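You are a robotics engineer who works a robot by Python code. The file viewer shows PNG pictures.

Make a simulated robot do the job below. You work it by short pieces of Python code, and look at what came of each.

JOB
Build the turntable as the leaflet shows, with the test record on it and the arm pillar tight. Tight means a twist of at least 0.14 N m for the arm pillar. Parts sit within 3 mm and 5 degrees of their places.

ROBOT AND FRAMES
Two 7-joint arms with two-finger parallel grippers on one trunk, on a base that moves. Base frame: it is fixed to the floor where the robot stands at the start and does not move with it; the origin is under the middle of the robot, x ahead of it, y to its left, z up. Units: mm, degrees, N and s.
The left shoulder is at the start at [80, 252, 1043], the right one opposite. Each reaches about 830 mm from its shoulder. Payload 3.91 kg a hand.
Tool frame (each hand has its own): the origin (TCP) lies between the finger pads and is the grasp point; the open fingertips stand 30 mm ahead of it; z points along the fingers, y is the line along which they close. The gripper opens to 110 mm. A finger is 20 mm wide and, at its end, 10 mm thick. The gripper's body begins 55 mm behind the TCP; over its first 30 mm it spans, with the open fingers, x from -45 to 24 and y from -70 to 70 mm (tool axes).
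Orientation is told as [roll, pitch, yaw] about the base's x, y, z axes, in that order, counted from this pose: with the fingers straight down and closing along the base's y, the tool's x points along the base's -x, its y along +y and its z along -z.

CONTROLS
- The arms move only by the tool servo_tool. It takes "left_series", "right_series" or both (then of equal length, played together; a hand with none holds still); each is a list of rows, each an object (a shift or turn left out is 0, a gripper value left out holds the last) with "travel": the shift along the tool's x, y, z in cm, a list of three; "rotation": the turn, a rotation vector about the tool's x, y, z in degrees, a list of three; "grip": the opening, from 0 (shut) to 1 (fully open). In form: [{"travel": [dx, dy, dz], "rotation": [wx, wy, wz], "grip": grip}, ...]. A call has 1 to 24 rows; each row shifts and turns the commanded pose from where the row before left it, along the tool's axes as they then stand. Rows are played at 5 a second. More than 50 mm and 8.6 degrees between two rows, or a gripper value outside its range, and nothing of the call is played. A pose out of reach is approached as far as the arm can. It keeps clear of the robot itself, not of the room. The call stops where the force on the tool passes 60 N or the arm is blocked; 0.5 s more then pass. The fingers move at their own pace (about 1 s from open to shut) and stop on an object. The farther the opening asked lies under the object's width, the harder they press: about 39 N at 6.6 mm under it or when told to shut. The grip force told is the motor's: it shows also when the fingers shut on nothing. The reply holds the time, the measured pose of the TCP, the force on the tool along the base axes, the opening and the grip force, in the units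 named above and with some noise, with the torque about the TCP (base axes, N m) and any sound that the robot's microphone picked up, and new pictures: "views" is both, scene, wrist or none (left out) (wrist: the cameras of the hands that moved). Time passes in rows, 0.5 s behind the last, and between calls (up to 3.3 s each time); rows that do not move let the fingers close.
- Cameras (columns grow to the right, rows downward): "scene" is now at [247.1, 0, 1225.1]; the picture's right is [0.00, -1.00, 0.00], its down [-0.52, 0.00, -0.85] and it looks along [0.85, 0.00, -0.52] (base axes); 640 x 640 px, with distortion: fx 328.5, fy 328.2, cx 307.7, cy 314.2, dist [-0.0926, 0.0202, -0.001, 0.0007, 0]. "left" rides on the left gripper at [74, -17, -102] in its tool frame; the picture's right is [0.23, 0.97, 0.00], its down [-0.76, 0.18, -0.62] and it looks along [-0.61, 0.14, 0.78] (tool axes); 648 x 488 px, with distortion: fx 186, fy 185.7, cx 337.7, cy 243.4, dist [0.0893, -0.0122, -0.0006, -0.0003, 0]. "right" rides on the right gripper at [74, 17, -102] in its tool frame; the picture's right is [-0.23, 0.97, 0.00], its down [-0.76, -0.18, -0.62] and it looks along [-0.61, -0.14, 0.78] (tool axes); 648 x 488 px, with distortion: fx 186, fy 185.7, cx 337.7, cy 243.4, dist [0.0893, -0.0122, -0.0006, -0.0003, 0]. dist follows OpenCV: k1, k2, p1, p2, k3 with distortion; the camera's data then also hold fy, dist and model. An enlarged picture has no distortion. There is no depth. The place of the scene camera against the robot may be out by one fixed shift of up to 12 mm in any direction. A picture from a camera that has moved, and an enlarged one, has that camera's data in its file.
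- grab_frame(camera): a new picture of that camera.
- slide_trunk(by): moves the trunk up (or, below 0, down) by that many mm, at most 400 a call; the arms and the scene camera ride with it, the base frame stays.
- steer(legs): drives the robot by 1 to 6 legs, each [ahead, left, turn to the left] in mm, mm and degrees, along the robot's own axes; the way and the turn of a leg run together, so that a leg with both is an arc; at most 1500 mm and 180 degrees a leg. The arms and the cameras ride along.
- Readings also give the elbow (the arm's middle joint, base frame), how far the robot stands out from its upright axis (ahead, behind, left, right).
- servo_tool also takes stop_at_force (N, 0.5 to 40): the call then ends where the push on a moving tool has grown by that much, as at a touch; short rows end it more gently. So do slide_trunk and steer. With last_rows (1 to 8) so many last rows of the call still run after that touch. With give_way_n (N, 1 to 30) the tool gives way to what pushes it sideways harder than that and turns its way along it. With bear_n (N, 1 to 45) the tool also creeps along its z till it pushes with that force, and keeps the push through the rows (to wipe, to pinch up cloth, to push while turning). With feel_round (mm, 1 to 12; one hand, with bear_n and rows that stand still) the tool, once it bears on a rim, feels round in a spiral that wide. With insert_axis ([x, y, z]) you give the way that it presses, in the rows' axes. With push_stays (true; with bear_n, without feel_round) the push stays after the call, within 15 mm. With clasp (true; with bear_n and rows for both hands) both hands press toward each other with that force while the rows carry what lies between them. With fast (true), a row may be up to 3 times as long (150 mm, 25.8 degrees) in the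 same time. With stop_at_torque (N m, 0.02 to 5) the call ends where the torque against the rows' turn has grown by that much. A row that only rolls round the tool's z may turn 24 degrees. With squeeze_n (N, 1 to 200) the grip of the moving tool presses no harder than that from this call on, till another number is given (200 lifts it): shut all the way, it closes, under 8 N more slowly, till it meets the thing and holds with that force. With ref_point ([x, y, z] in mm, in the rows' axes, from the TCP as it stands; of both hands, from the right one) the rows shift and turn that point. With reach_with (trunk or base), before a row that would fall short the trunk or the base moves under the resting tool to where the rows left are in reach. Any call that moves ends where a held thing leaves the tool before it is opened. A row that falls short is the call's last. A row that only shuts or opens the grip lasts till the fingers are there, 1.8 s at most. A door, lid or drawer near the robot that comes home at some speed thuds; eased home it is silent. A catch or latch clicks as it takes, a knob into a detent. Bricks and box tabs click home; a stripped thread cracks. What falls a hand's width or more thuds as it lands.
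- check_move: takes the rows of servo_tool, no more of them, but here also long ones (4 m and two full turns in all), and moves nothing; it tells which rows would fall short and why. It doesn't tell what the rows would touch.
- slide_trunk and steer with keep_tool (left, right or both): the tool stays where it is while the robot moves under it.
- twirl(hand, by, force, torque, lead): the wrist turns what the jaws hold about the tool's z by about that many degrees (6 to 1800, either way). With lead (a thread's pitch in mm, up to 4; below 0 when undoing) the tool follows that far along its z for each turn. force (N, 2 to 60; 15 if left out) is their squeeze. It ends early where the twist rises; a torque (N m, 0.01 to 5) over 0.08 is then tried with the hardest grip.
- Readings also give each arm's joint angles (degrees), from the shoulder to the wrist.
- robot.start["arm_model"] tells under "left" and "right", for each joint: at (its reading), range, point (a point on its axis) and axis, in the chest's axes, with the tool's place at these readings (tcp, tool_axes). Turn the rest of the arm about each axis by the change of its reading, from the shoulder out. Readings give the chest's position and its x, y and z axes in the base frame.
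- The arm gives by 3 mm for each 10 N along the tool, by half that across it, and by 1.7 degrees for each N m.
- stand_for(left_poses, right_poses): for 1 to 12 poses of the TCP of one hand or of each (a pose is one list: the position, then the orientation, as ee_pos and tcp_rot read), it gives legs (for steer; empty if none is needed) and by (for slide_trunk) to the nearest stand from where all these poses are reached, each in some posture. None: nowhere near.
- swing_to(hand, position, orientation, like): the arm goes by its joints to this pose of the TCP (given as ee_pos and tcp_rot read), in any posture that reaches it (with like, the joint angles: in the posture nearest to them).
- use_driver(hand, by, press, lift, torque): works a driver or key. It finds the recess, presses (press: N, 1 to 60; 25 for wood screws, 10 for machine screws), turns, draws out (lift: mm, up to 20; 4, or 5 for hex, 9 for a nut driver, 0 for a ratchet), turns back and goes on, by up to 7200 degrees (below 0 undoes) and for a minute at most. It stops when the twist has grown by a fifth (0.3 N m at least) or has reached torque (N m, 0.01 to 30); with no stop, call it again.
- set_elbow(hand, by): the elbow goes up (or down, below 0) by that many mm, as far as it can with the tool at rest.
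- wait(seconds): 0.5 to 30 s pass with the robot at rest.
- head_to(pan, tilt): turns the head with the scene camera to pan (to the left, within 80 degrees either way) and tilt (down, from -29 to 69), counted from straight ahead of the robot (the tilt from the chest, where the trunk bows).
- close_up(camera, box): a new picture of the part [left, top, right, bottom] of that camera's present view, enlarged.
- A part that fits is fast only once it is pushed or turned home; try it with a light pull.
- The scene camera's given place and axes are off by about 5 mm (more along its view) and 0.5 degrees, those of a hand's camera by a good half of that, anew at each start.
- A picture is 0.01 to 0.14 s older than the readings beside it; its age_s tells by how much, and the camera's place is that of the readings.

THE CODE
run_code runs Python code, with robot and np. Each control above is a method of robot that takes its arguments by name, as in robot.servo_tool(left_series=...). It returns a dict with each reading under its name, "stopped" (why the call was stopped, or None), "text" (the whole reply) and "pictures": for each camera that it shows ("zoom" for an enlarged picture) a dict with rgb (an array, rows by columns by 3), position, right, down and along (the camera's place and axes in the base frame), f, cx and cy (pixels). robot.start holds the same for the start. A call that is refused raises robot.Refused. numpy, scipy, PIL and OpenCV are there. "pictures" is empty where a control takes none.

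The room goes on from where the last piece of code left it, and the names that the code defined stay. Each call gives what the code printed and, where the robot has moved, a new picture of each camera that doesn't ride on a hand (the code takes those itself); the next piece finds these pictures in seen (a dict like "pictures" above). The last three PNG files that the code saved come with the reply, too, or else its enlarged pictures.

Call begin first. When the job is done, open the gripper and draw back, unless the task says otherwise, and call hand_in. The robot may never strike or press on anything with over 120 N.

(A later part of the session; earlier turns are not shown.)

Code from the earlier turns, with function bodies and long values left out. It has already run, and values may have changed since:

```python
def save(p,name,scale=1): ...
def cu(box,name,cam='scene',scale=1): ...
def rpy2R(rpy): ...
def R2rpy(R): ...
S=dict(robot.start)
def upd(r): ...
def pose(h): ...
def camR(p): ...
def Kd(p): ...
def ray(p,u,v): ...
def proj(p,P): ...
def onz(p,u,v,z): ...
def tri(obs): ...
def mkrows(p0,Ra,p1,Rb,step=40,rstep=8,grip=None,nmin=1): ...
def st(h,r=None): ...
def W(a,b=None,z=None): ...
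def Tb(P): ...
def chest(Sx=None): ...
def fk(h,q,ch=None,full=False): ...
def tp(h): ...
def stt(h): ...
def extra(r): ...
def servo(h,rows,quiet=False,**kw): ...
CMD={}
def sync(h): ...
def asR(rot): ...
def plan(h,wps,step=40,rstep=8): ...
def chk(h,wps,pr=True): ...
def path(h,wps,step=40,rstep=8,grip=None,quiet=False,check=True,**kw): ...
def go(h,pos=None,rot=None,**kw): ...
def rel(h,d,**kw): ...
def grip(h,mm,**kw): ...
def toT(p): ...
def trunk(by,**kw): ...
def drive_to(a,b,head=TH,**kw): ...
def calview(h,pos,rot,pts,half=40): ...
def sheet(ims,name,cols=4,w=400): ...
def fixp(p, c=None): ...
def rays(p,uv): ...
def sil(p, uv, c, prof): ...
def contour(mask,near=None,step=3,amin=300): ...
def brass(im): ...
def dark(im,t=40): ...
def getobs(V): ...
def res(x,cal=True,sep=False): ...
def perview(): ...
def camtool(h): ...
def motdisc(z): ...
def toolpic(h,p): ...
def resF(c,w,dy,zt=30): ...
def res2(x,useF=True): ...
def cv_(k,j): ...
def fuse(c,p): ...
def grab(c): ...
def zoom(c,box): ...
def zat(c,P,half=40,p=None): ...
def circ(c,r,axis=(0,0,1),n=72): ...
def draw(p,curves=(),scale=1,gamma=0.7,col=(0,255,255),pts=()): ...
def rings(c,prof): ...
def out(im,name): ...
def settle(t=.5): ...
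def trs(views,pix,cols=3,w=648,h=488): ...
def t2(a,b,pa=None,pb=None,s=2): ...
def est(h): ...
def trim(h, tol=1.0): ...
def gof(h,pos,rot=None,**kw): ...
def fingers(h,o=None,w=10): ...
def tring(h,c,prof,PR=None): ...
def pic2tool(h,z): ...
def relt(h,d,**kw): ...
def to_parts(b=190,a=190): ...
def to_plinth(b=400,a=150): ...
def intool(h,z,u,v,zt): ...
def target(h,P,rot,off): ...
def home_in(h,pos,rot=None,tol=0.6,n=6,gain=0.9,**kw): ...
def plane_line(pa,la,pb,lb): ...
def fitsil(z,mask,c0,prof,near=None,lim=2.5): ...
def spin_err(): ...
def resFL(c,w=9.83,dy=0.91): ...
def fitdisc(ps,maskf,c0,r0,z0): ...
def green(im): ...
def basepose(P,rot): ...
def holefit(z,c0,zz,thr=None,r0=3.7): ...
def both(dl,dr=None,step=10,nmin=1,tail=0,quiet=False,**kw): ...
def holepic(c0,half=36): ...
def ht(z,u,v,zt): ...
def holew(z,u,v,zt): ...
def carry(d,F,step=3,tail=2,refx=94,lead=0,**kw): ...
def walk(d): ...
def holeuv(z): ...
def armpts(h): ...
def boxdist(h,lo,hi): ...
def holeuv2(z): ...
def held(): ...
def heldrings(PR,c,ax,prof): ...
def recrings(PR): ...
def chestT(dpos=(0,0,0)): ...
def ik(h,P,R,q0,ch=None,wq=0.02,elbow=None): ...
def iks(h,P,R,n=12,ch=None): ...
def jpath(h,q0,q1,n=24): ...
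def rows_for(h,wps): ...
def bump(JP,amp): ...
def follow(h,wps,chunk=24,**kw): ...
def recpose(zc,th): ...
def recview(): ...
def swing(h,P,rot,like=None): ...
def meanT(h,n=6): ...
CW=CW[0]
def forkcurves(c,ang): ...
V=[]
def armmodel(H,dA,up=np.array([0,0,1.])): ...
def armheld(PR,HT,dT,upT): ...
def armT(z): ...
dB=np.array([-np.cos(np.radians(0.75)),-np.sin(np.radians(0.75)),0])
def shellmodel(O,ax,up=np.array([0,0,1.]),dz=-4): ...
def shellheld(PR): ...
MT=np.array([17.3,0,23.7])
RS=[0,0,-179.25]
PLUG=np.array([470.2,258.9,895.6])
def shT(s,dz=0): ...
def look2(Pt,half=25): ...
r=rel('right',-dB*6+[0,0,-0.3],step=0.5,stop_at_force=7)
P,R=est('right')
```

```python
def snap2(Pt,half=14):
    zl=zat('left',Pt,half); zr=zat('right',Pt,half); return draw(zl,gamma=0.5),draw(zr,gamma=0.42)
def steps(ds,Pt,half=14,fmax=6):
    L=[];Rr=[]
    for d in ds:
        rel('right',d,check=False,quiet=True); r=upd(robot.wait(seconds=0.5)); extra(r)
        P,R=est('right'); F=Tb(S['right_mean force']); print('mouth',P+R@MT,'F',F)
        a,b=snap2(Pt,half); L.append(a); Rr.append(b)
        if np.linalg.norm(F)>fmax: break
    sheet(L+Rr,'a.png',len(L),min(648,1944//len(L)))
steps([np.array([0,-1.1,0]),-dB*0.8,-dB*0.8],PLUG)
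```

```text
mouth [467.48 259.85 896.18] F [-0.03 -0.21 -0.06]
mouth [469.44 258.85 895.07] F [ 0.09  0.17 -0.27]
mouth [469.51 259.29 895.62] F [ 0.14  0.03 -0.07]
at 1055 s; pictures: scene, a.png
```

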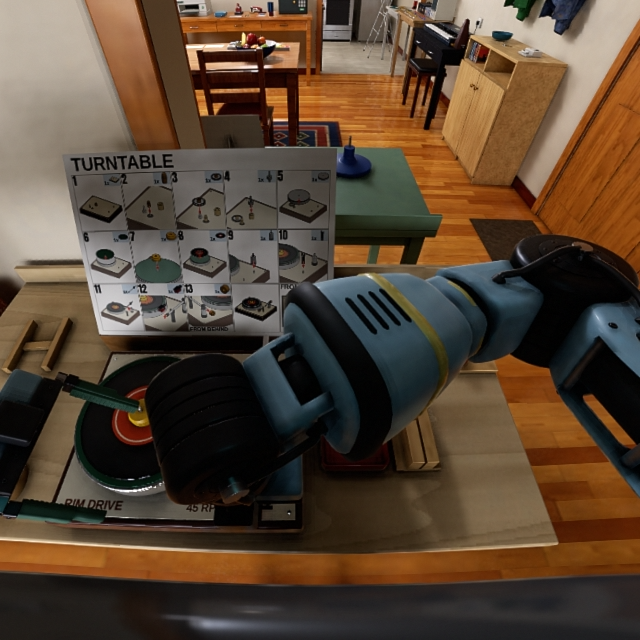

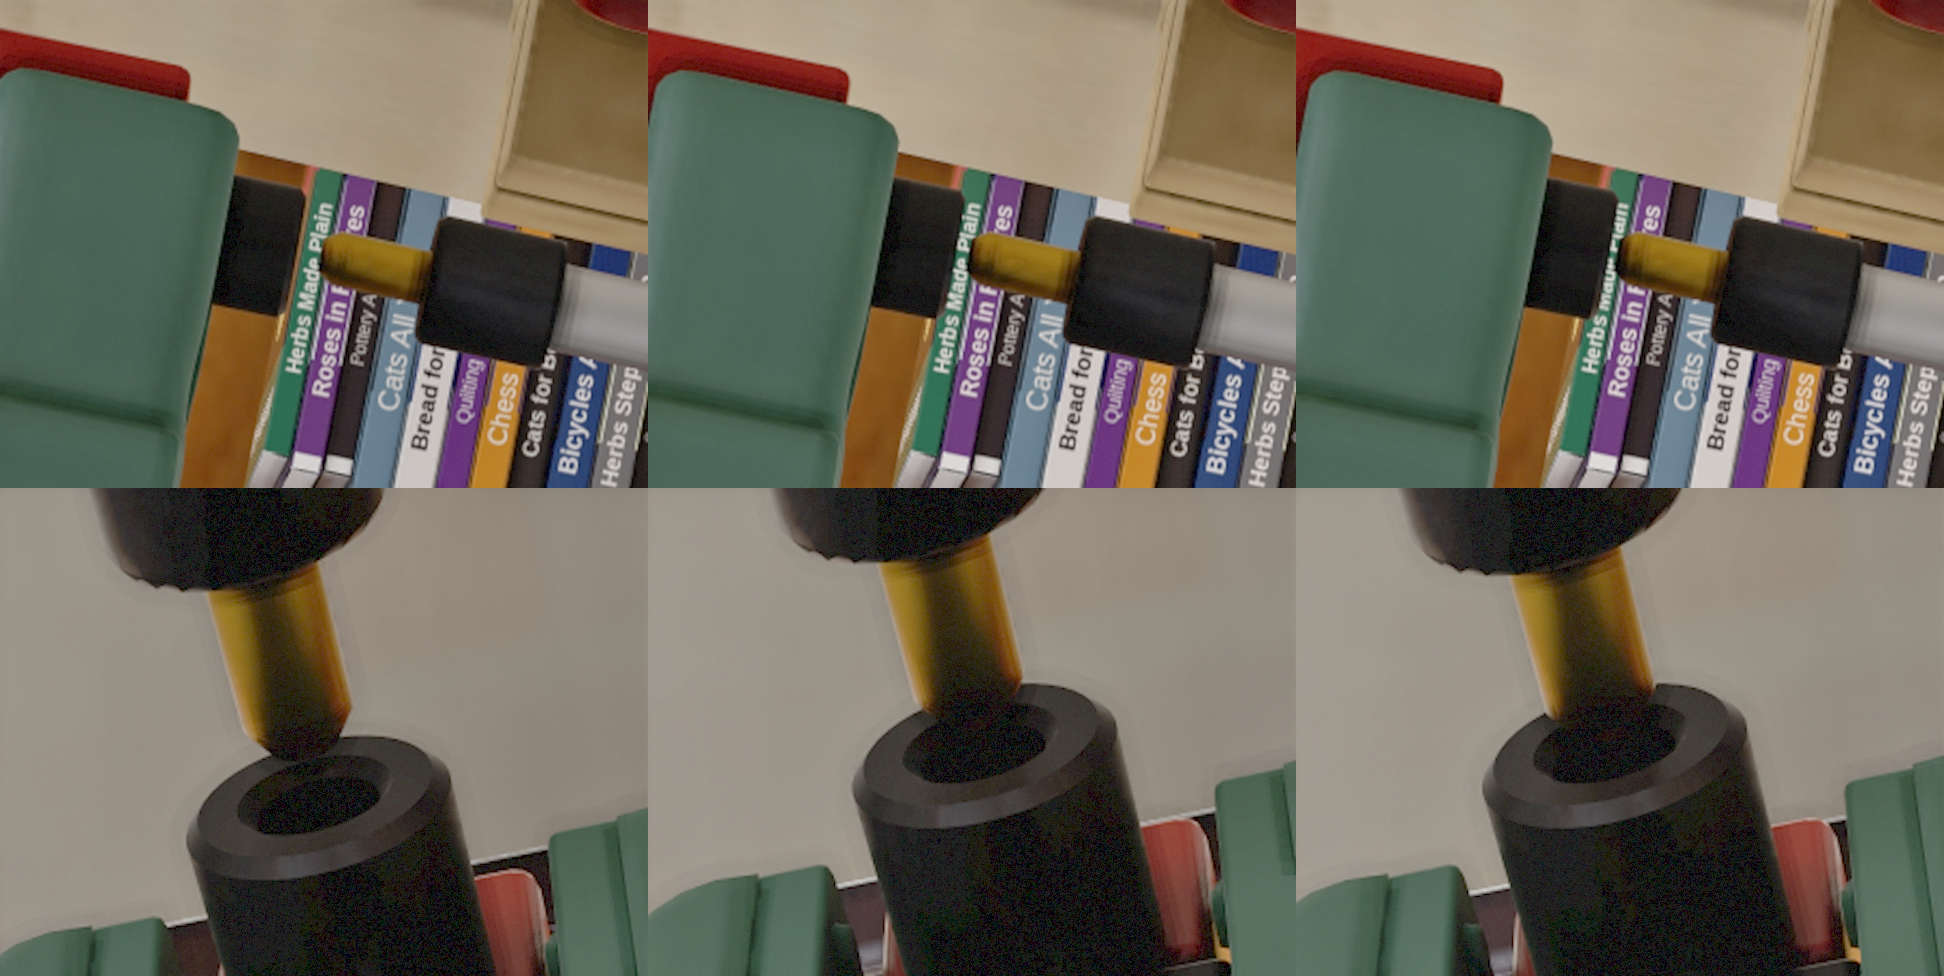

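```python
steps([-dB*0.8+[0,0,0.1]]*4,PLUG)
```

```text
mouth [469.84 259.36 895.89] F [-0.38  0.25 -0.18]
mouth [471.25 258.98 895.  ] F [-1.25  0.   -0.28]
mouth [471.59 259.43 895.32] F [-1.67 -0.12  0.05]
mouth [472.11 259.23 895.77] F [-1.59 -0.01 -0.39]
at 1059 s; pictures: scene, a.png
```

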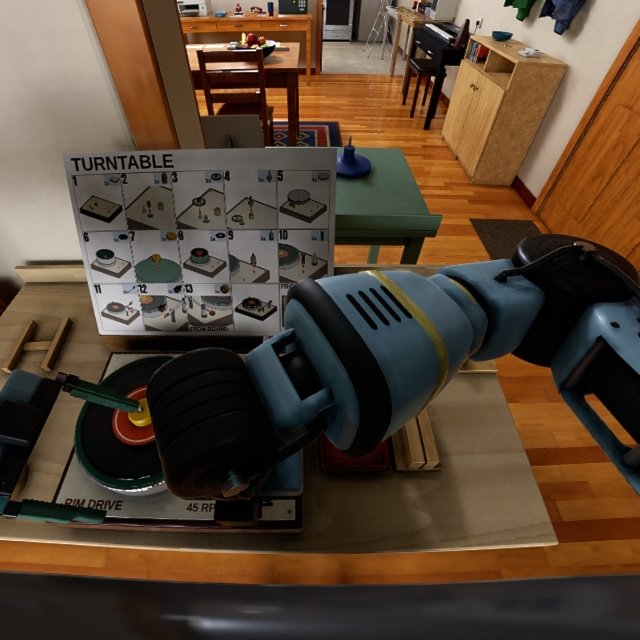

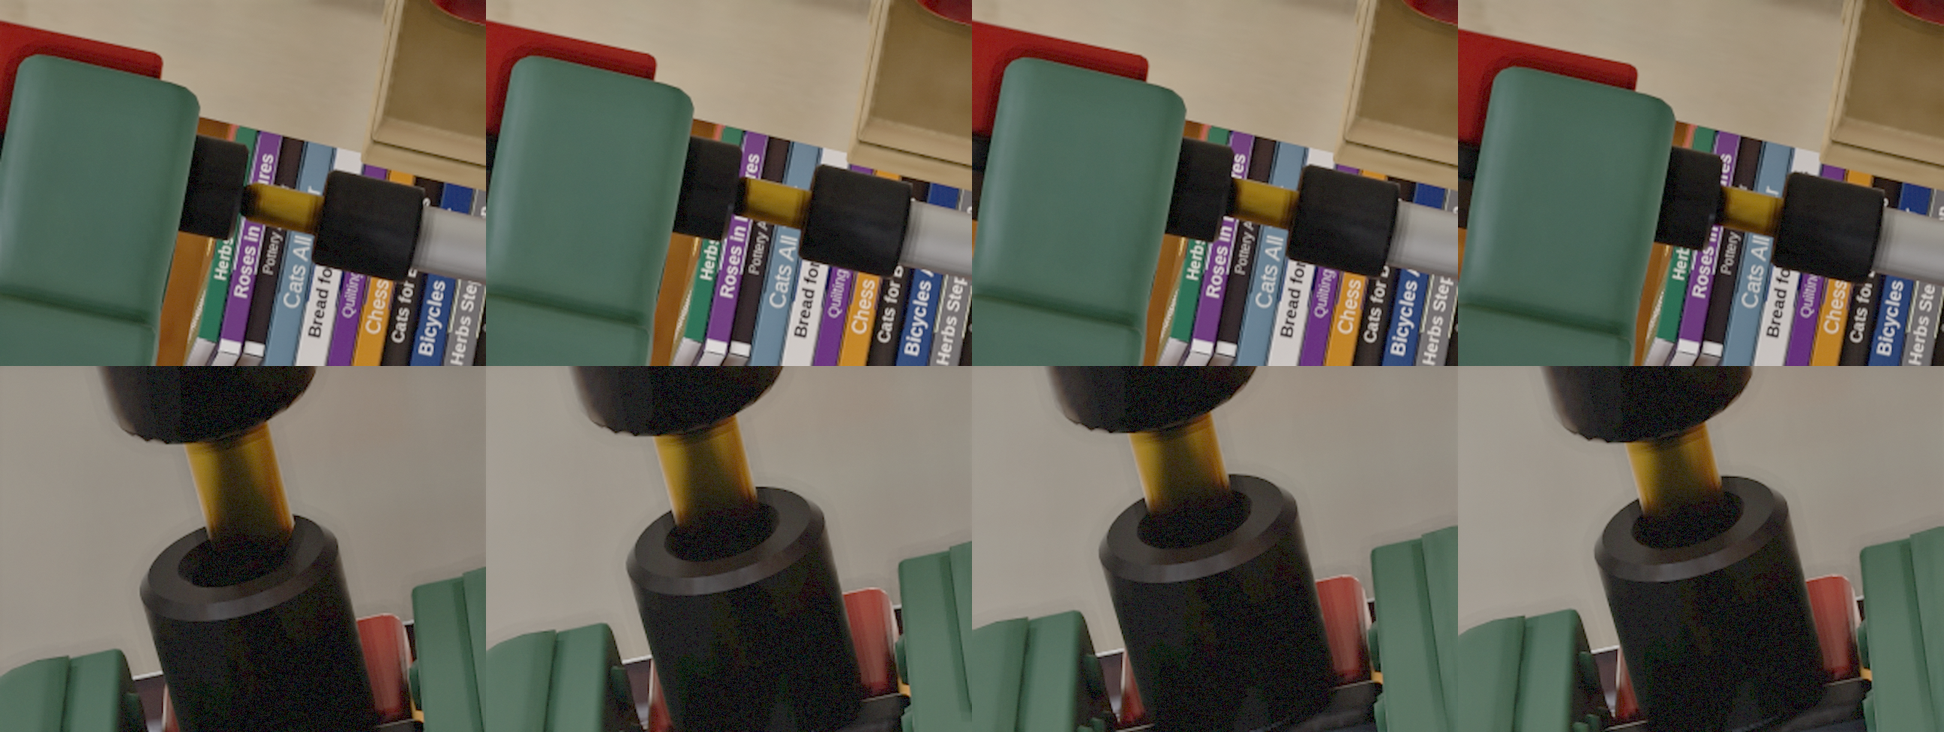

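```python
steps([-dB*1.5]*5,PLUG+[5,0,0],fmax=7)
```

```text
mouth [472.58 259.3  895.8 ] F [-3.28  0.07 -0.66]
mouth [474.22 258.21 896.28] F [-4.54 -0.04 -0.39]
mouth [475.39 259.95 895.76] F [-6.31  0.44 -0.38]
mouth [476.04 259.26 896.21] F [-7.45 -0.01 -0.44]
at 1063 s; pictures: scene, a.png
```

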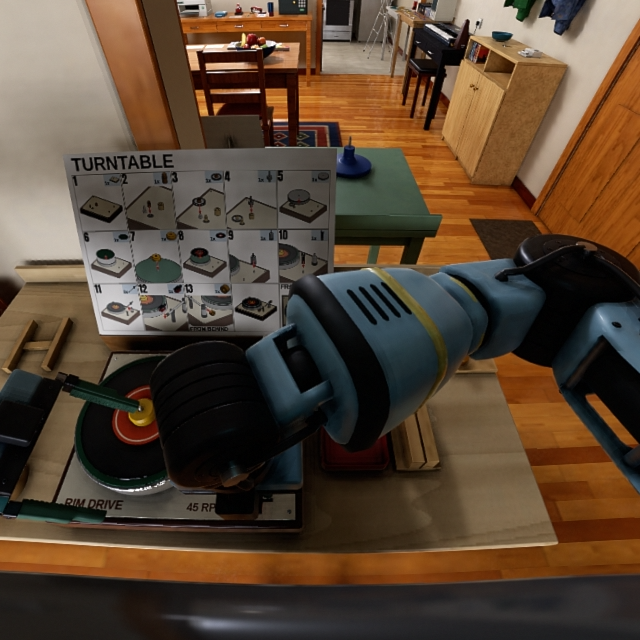

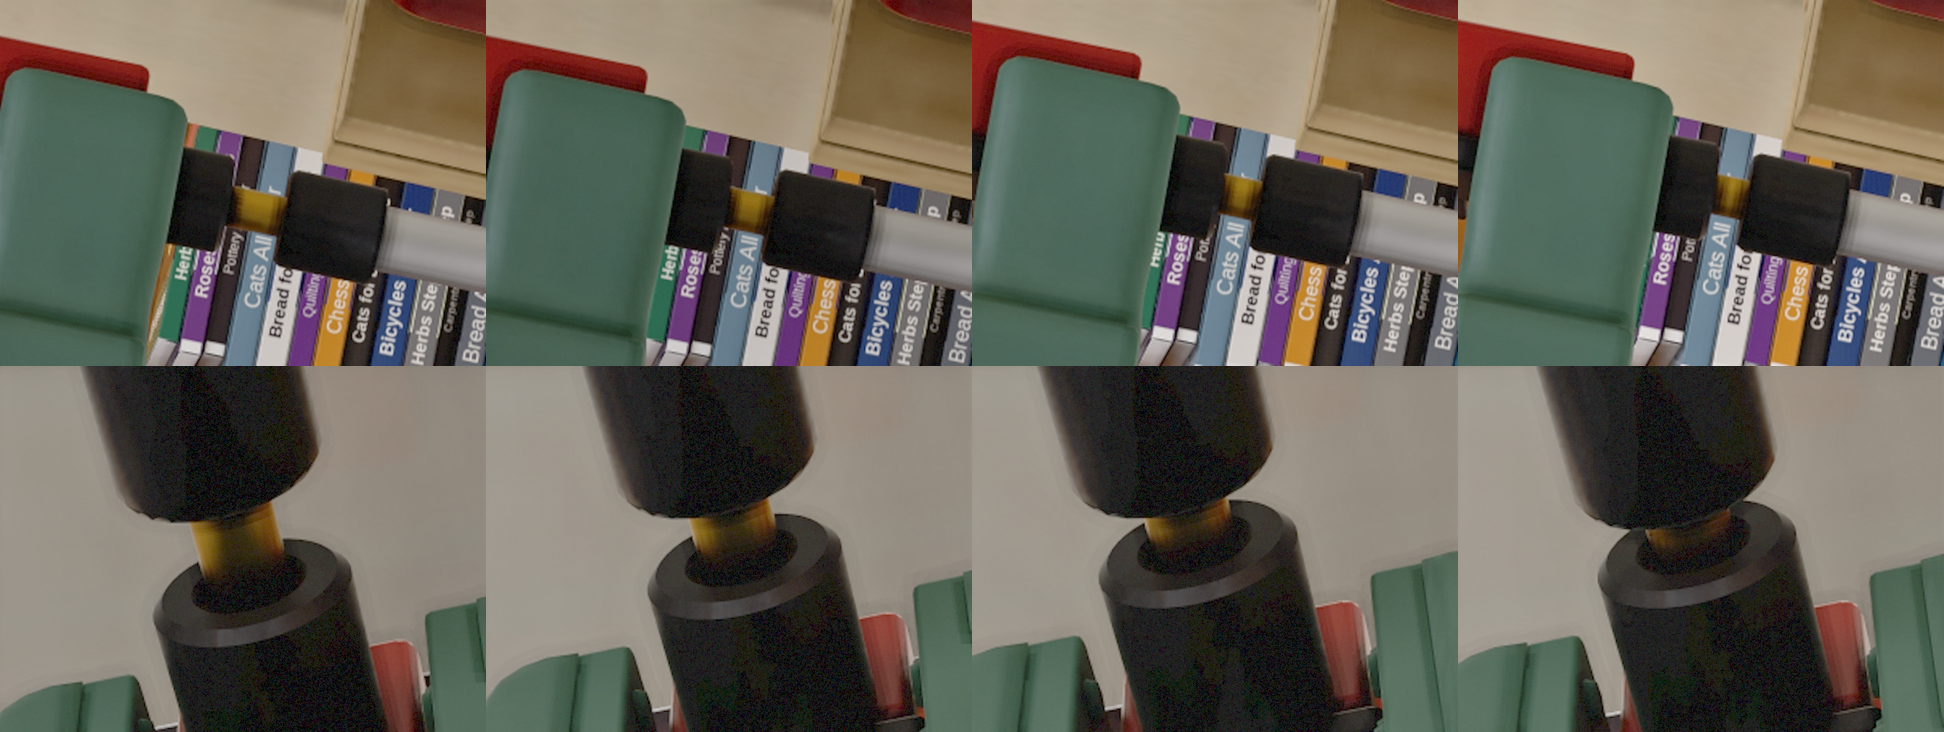

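```python
steps([-dB*1.4]*4,PLUG+[7,0,0],fmax=13)
```

```text
mouth [478.27 259.5  896.22] F [-5.74 -0.69 -0.38]
   >> heard: snap
mouth [479.3  258.81 896.39] F [-6.27  0.25 -0.18]
mouth [480.4  259.2  896.21] F [-7.21 -0.26 -0.8 ]
mouth [481.05 259.91 895.94] F [-8.74 -0.67 -0.61]
at 1066 s; pictures: scene, a.png
```

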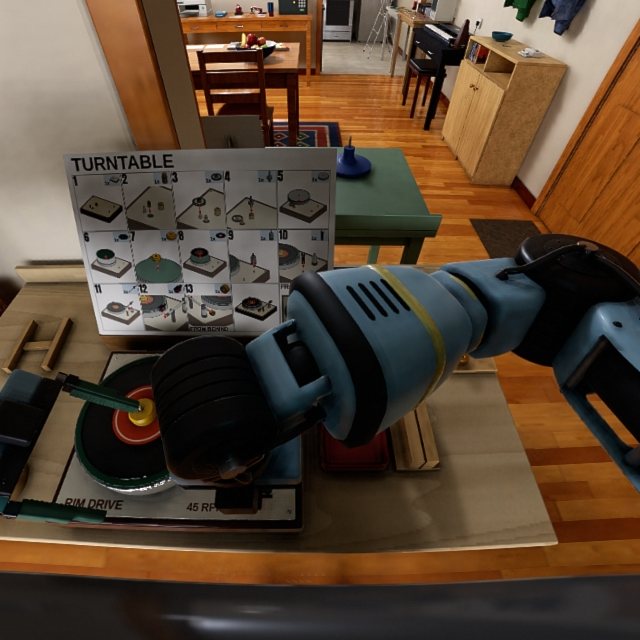

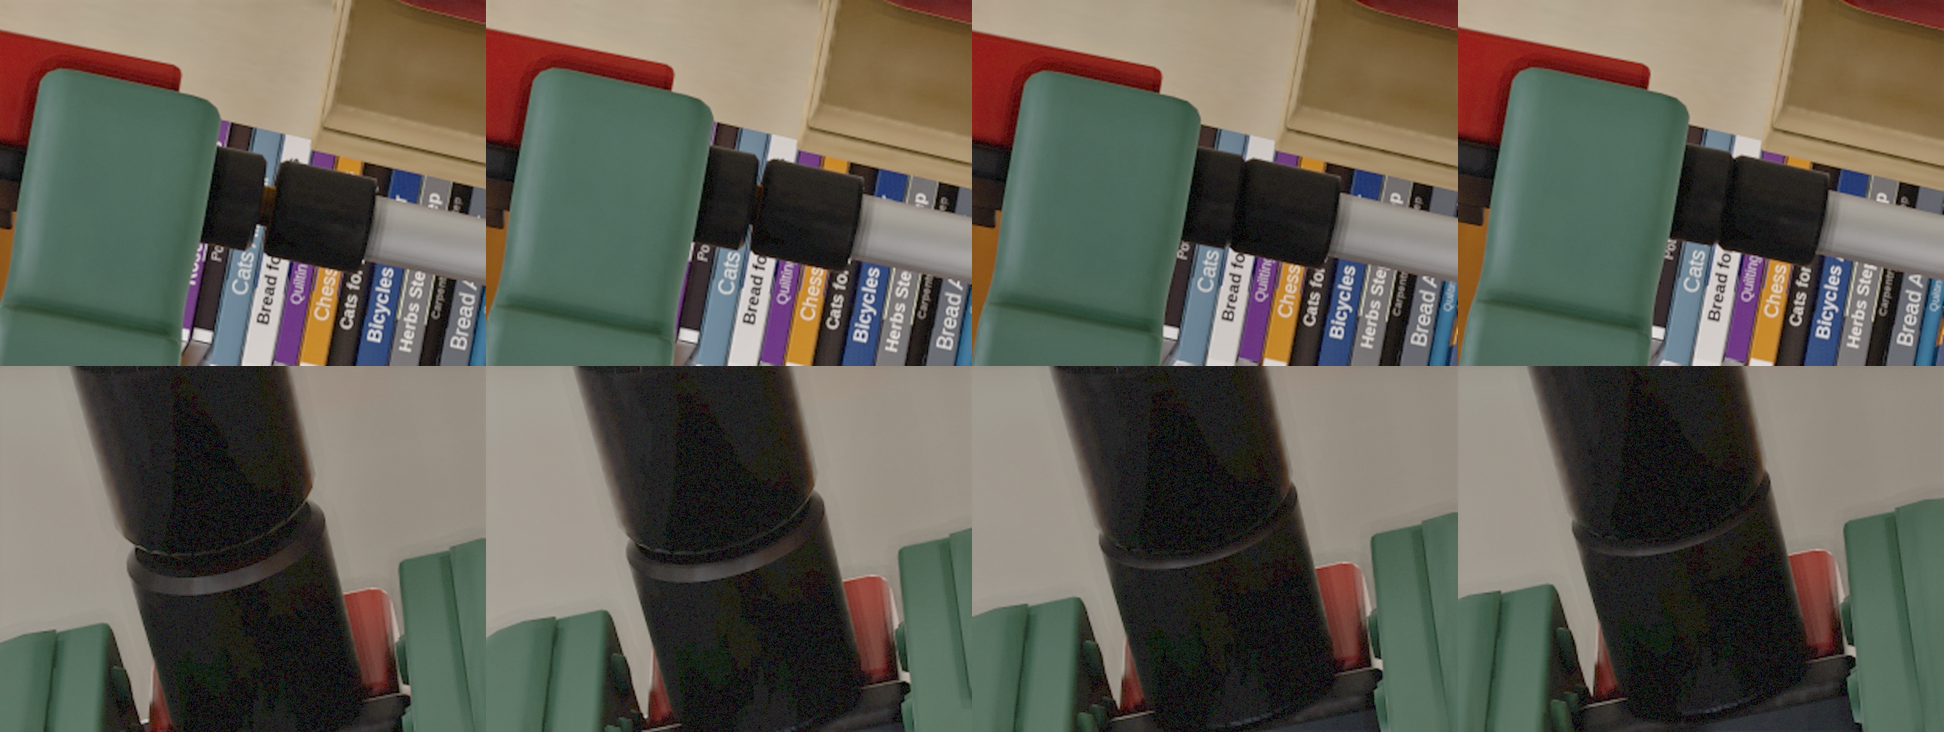

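```python
steps([dB*2.0,dB*1.5,dB*1.2,dB*1.0],PLUG+[7,0,0],fmax=9)
```

```text
mouth [481.01 259.86 895.85] F [-6.88  0.18 -0.12]
mouth [480.13 259.26 896.87] F [-4.22 -0.01 -0.29]
mouth [479.48 259.76 896.88] F [-1.   -0.04 -0.16]
mouth [479.73 259.73 895.76] F [ 0.51 -0.13 -0.23]
at 1070 s; pictures: scene, a.png
```

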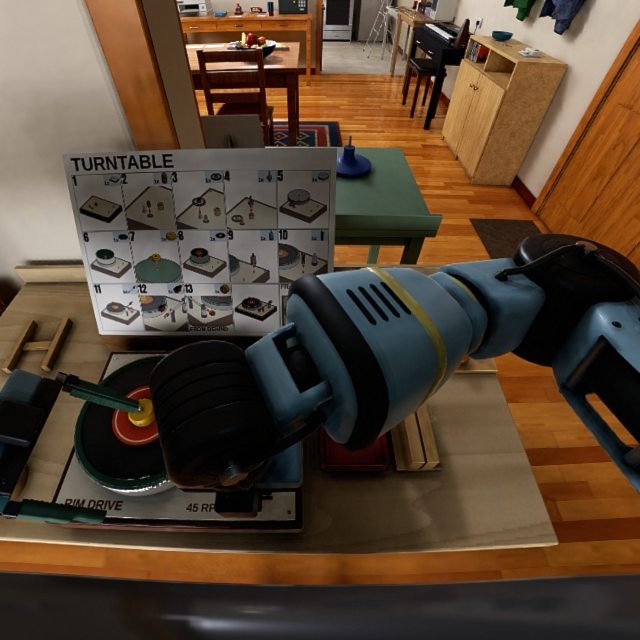

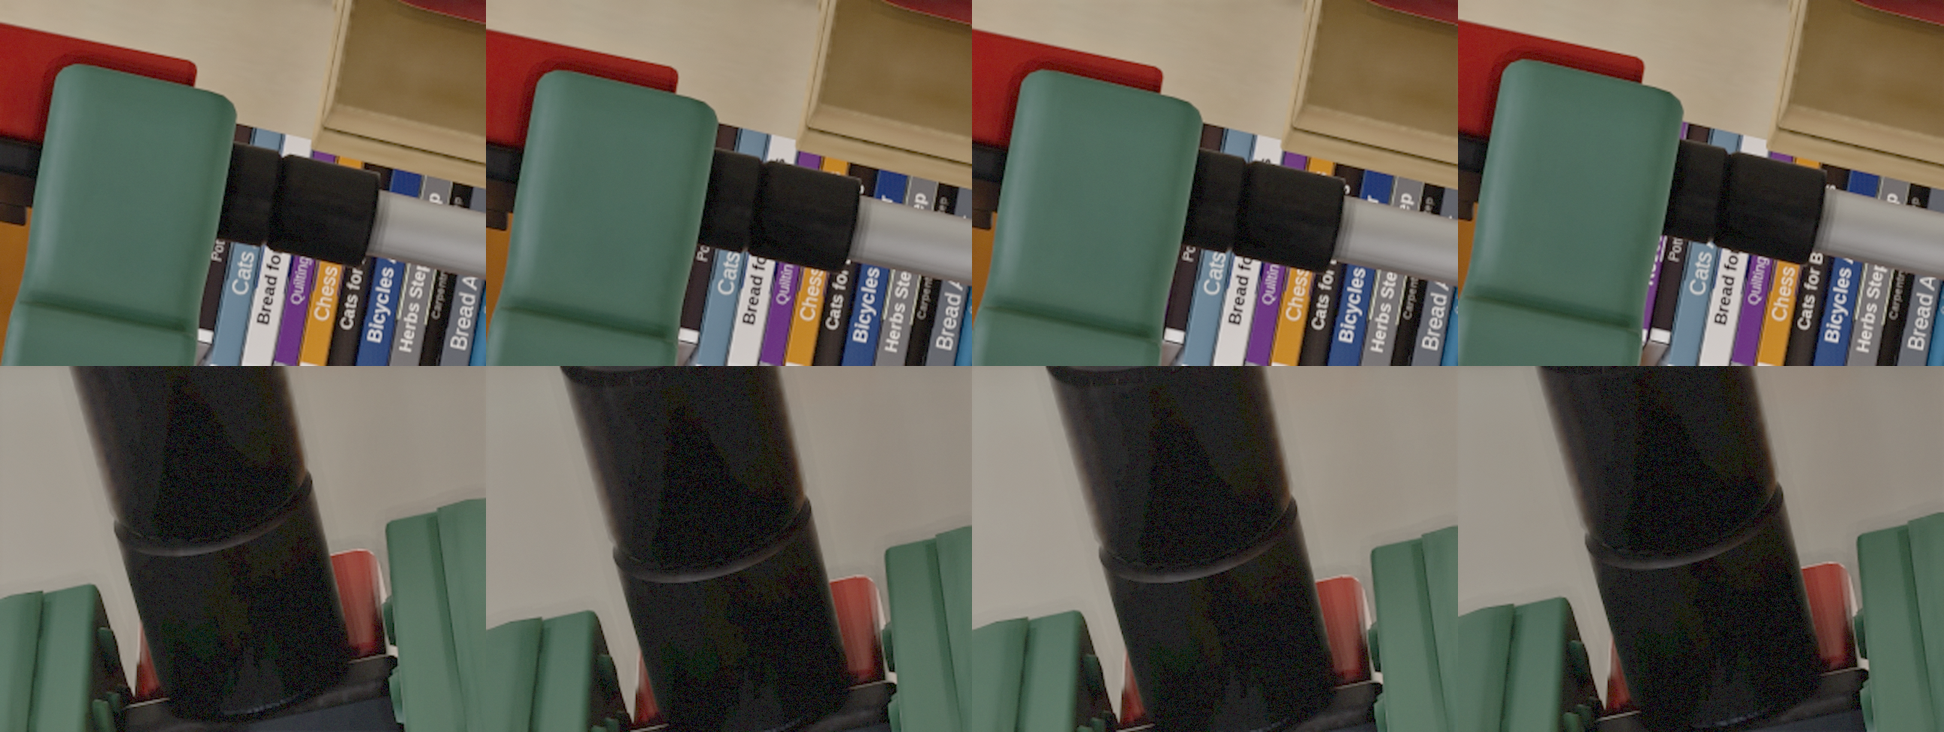

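```python
steps([dB*1.2,-dB*1.3],PLUG+[7,0,0],fmax=9)
grip('right',40); settle()
rel('right',-dB*5,step=2.5)
rel('right',[0,0,70],step=10); settle()
zl=zat('left',[490,259,895],55); zr=zat('right',[475,259,895],55)
sheet([draw(zl,gamma=0.6),draw(zr,gamma=0.6)],'b.png',2,900)
```

```text
mouth [479.22 258.86 896.19] F [ 2.41  0.28 -0.51]
mouth [478.92 259.58 895.92] F [ 0.09 -0.06 -0.38]
right: T [461.72 258.88 920.5 ] rpy [   0.4   -0.4 -179.2] F [-0.06 -0.44  0.4 ] Tq [-0.01 -0.03  0.01] open 39.7 gf 0.0 
right: T [466.71 259.08 920.9 ] rpy [   0.4   -0.4 -179.2] F [0.47 0.47 0.4 ] Tq [-0.01 -0.03 -0.02] open 39.7 gf 0.1 
right: T [466.59 258.82 990.  ] rpy [   0.4   -0.4 -179.2] F [-0.54  0.35  0.1 ] Tq [-0.01 -0.03 -0.01] open 39.7 gf 0.0
at 1076 s; pictures: scene, a.png, b.png
```

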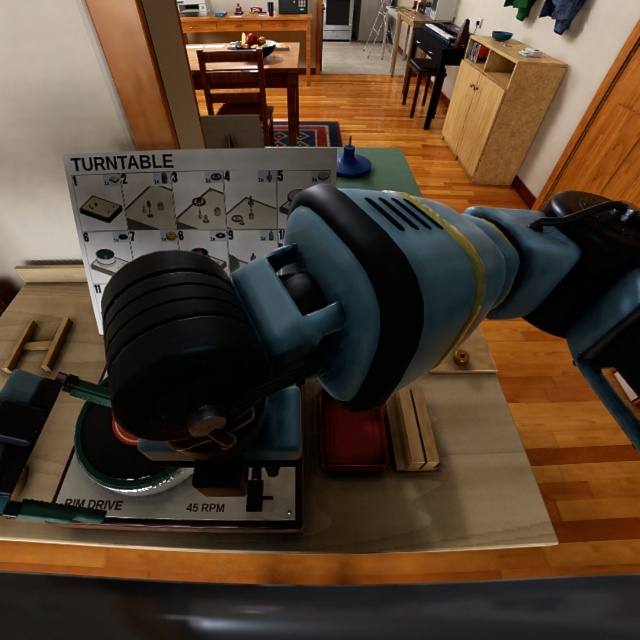

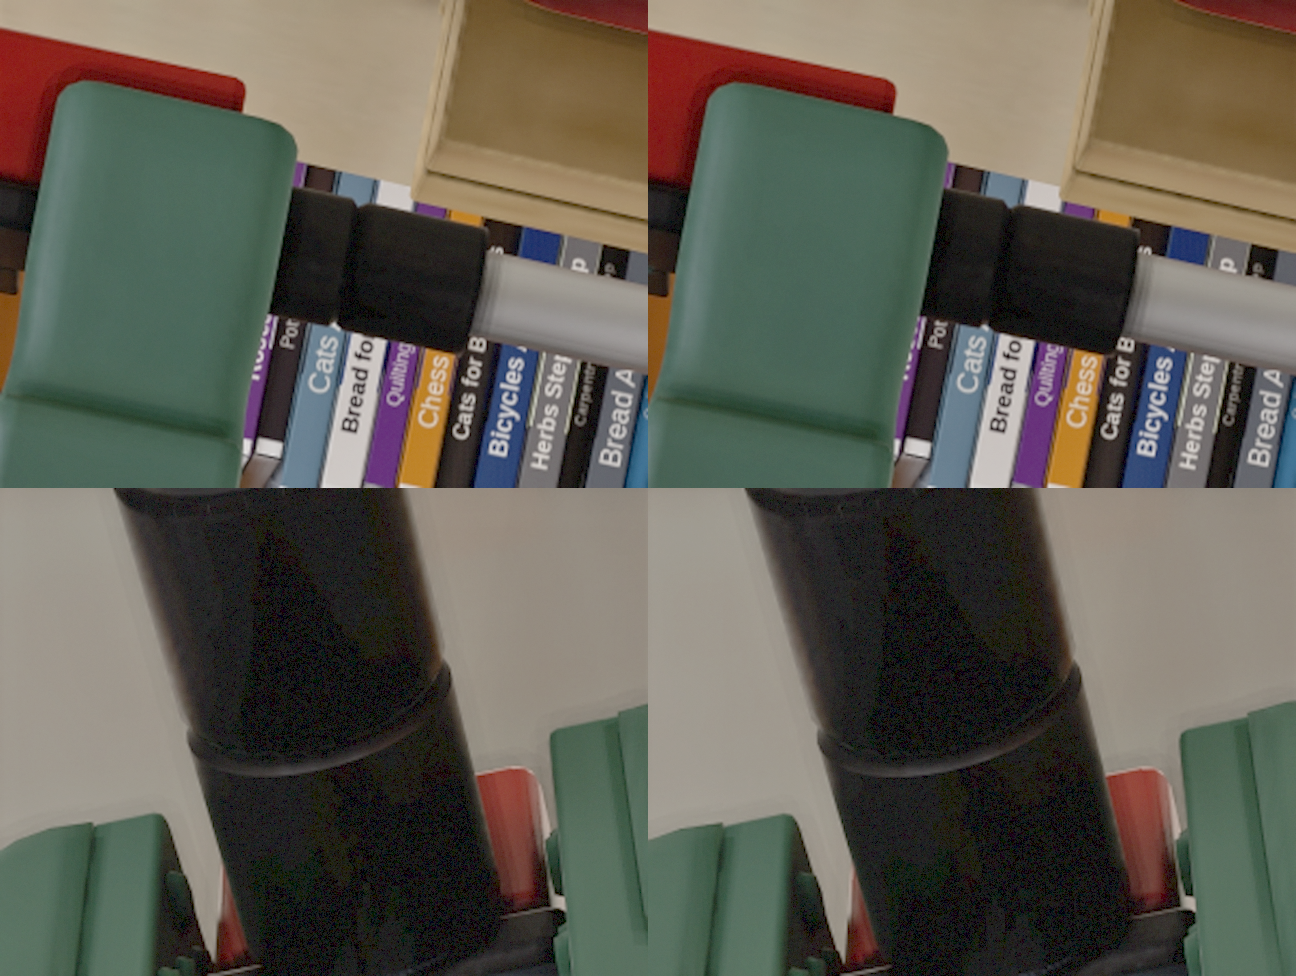

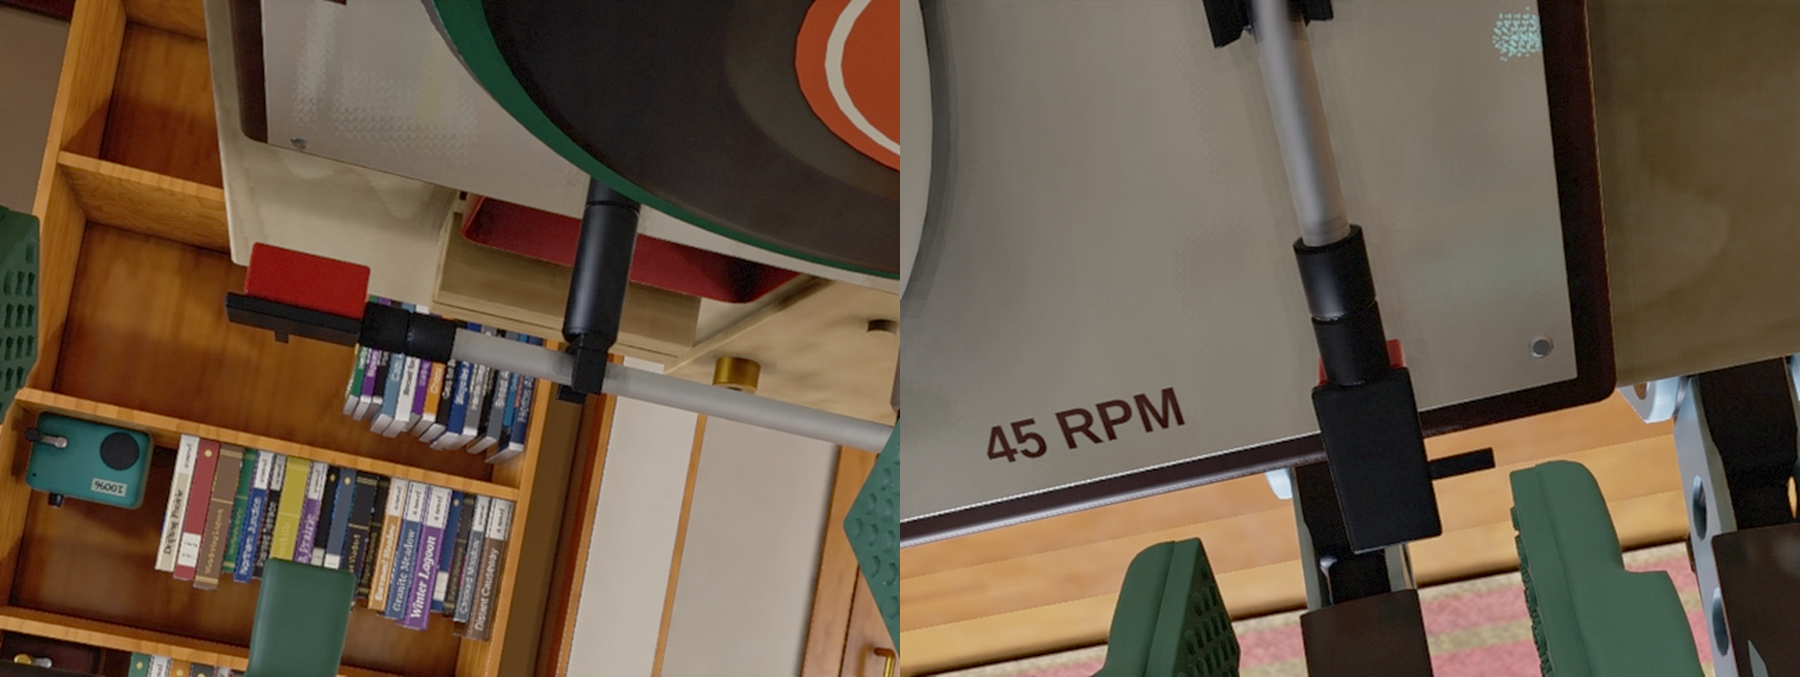

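```python
path('right',[([480,170,1010],RS),([600,20,1000],[0,0,-135]),([700,-100,900],[0,0,-90])],grip=44/110); settle()
V5=[zat('right',CW,30)]
go('right',[670,-150,880],[0,0,-90]); settle(); V5.append(zat('right',CW,30))
go('right',[700,-170,880],[0,30,-90]); settle(); V5.append(zat('right',CW,30))
print(CW,S['right_joint angles'])
def cwm(c,ax): return [circ(c+ax*8,12.3,ax),circ(c+ax*8,4.9,ax),circ(c-ax*8,13,ax)]
Z=np.array([0,0,1.])
CWc=np.array([CW[0],CW[1],795.2])
sheet([draw(v,cwm(CWc,Z),gamma=0.6) for v in V5],'a.png',3,648)
RP=[0,53,-90]; CT=np.array([-10+6*np.sin(np.radians(53)),0,30-6*np.cos(np.radians(53))]); print(CT)
tp_=target('right',CWc,RP,CT); print(tp_)
RQ=[0,-37,0.75]
print(asR(RP).T@Z, asR(RQ).T@dB)
chk('right',[(tp_+[0,0,50],RP),(tp_,RP),(tp_+[0,0,120],RP),([660,-60,990],[0,0,-60]),([620,120,1000],RQ),(target('right',[692,261.8,960],RQ,CT),RQ),(target('right',[692,261.8,896],RQ,CT),RQ),(target('right',[655,261.3,896],RQ,CT),RQ)])
```

```text
right: T [ 700.37 -100.14  900.8 ] rpy [  0.6   0.2 -90. ] F [0.13 0.57 0.8 ] Tq [ 0.02 -0.    0.  ] open 43.9 gf 0.0 
right: T [ 672.41 -151.15  879.9 ] rpy [  0.7   0.2 -90. ] F [ 0.22  0.28 -0.1 ] Tq [-0.    0.01 -0.02] open 43.9 gf 0.0 
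right: T [ 701.02 -170.79  882.8 ] rpy [  0.2  30.1 -90.1] F [-0.28 -0.41  0.  ] Tq [ 0.05 -0.03  0.01] open 43.9 gf 0.1 
[696.53 -91.29 803.16] [91.7, 62.7, -74.5, 83.2, -70.6, 74.4, -76.8]
[-5.21  0.   26.39]
[ 696.53 -109.23  815.24]
[ 0.8  0.  -0.6] [ 0.8 -0.  -0.6]
every row is in reach
at 1083 s; pictures: scene, a.png
```

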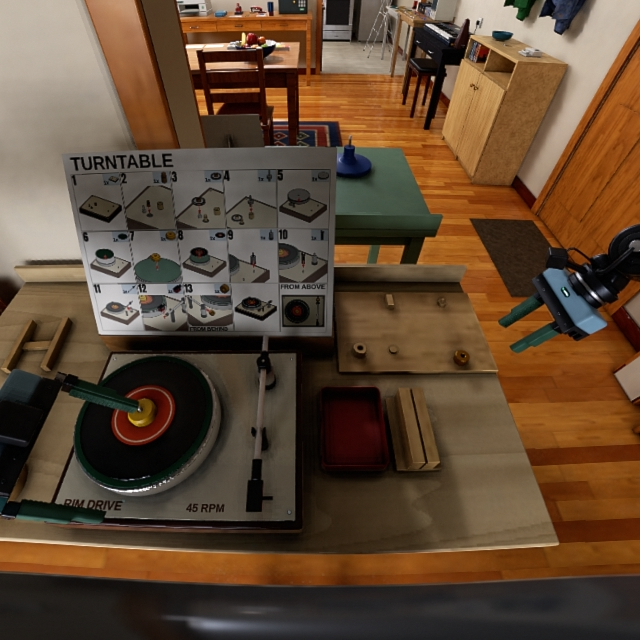

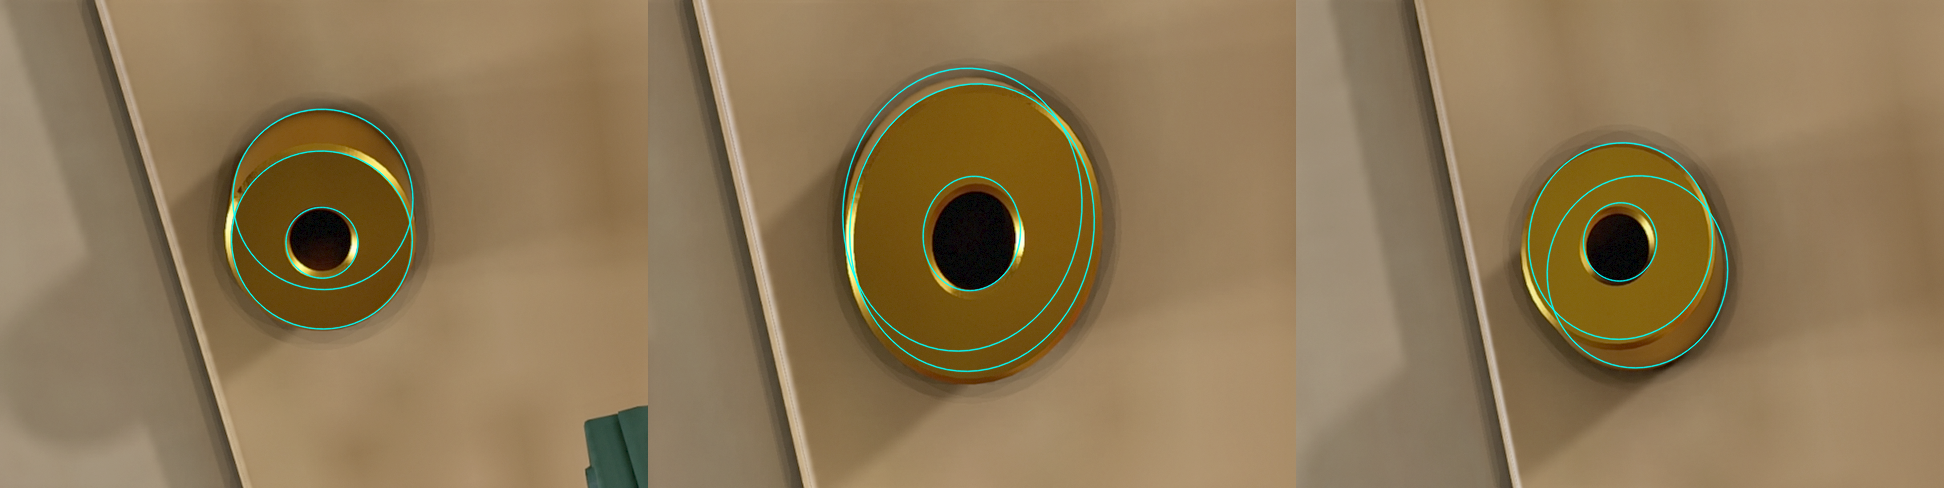

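```python
print('board corner',onz(V[2],1758-1296,429,787.3),onz(V[2],1480-1296,478,787.3))
CWc=np.array([696.5,-91.6,795.2])
p=grab('right')
ed=[np.array([[600,-160,778],[900,-160,778]]),np.array([[674,-160,787.3],[860,-160,787.3]])]
ed=[np.linspace(e[0],e[1],30) for e in ed]
out(draw(p,ed,scale=2),'a.png')
th=80
RP=[0,-th,90]; CT=np.array([4.8,0,22.]); RQ=[0,90-th,0.75]
print(asR(RP).T@Z, asR(RQ).T@(-dB))
tp_=target('right',CWc,RP,CT); print(tp_)
W1=[([700,-170,950],[0,0,-90]),([700,-170,950],[0,0,-179]),([700,-170,950],[0,0,90]),([697,-170,930],[0,-40,90]),(tp_+[0,-30,60],RP),(tp_,RP)]
W2=[(tp_+[0,0,100],RP),([680,-120,980],[0,0,90]),([680,-120,980],[0,0,-179]),([680,-120,980],[0,0,-90]),([620,100,1000],[0,0,0]),(target('right',[692,261.8,960],RQ,CT),RQ),(target('right',[692,261.8,896],RQ,CT),RQ),(target('right',[655,261.3,896],RQ,CT),RQ)]
print(chk('right',W1)); print(chk('right',W1+W2))
```

```text
board corner [ 870.62 -161.99  787.3 ] [ 797.51 -158.59  787.3 ]
[-0.98 -0.   -0.17] [-0.98  0.   -0.17]
[ 696.5  -112.43  803.75]
every row is in reach
True
every row is in reach
True
at 1083 s; pictures: scene, a.png
```

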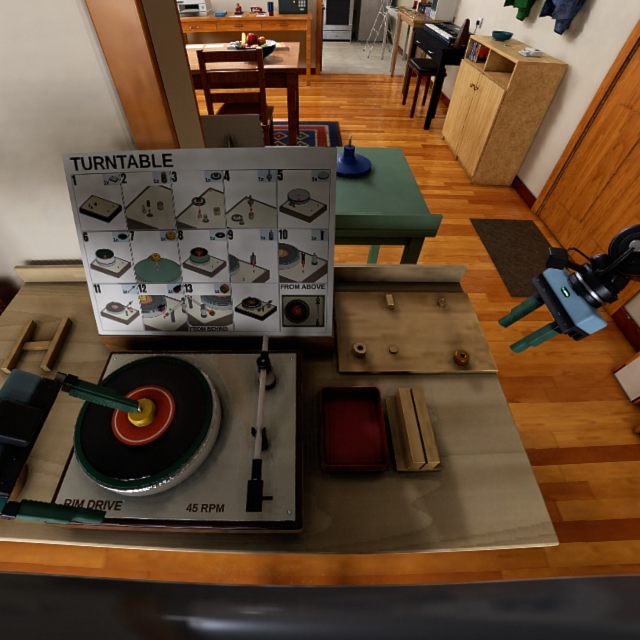

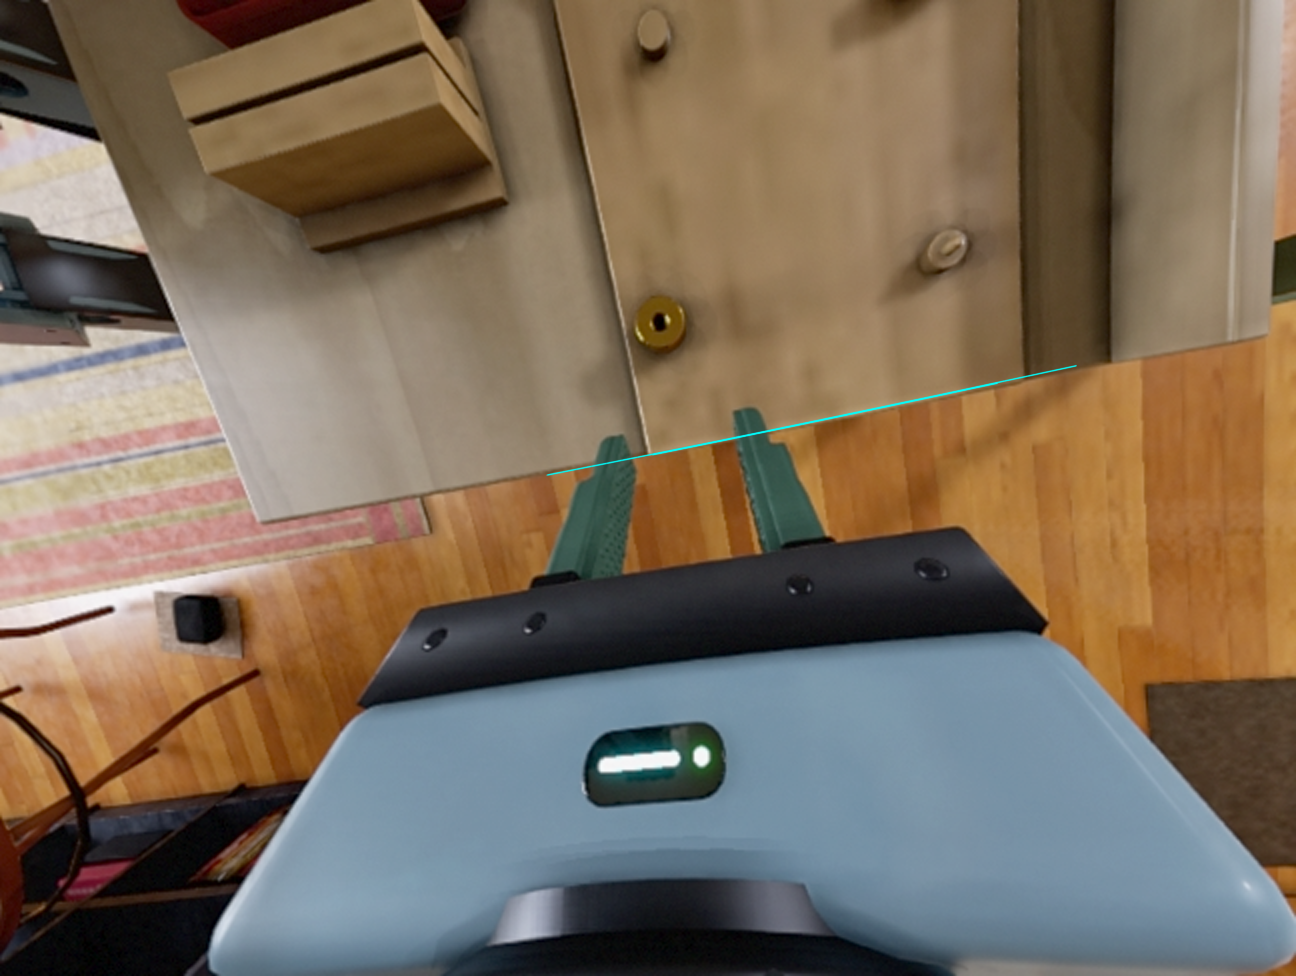

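```python
r=upd(robot.head_to(pan=-25,tilt=50))
path('right',W1[:3],step=30); print(S['right_joint angles'])
path('right',W1[3:5],step=30); settle(); print(S['right_joint angles'],Tb(S['right_elbow']))
p=grab('right'); out(draw(p,cwm(CWc,Z),scale=1.5),'a.png')
```

```text
right: T [ 699.66 -171.14  951.5 ] rpy [-0.3 -0.2 89.9] F [ 0.41 -0.28 -1.  ] Tq [-0.03  0.02 -0.02] open 43.9 gf 0.2 
[105.7, 58.9, -78.6, 95.6, -94.7, 93.3, 125.4]
right: T [ 695.96 -142.75  867.3 ] rpy [ -3.2 -80.4  93. ] F [ 0.38 -0.19  0.7 ] Tq [ 0.01 -0.01  0.  ] open 43.9 gf 0.0 
[71.0, 52.2, -58.7, 56.8, -27.9, 87.0, 71.1] [ 406.  -302.3 1006.6]
at 1093 s; pictures: scene, a.png
```

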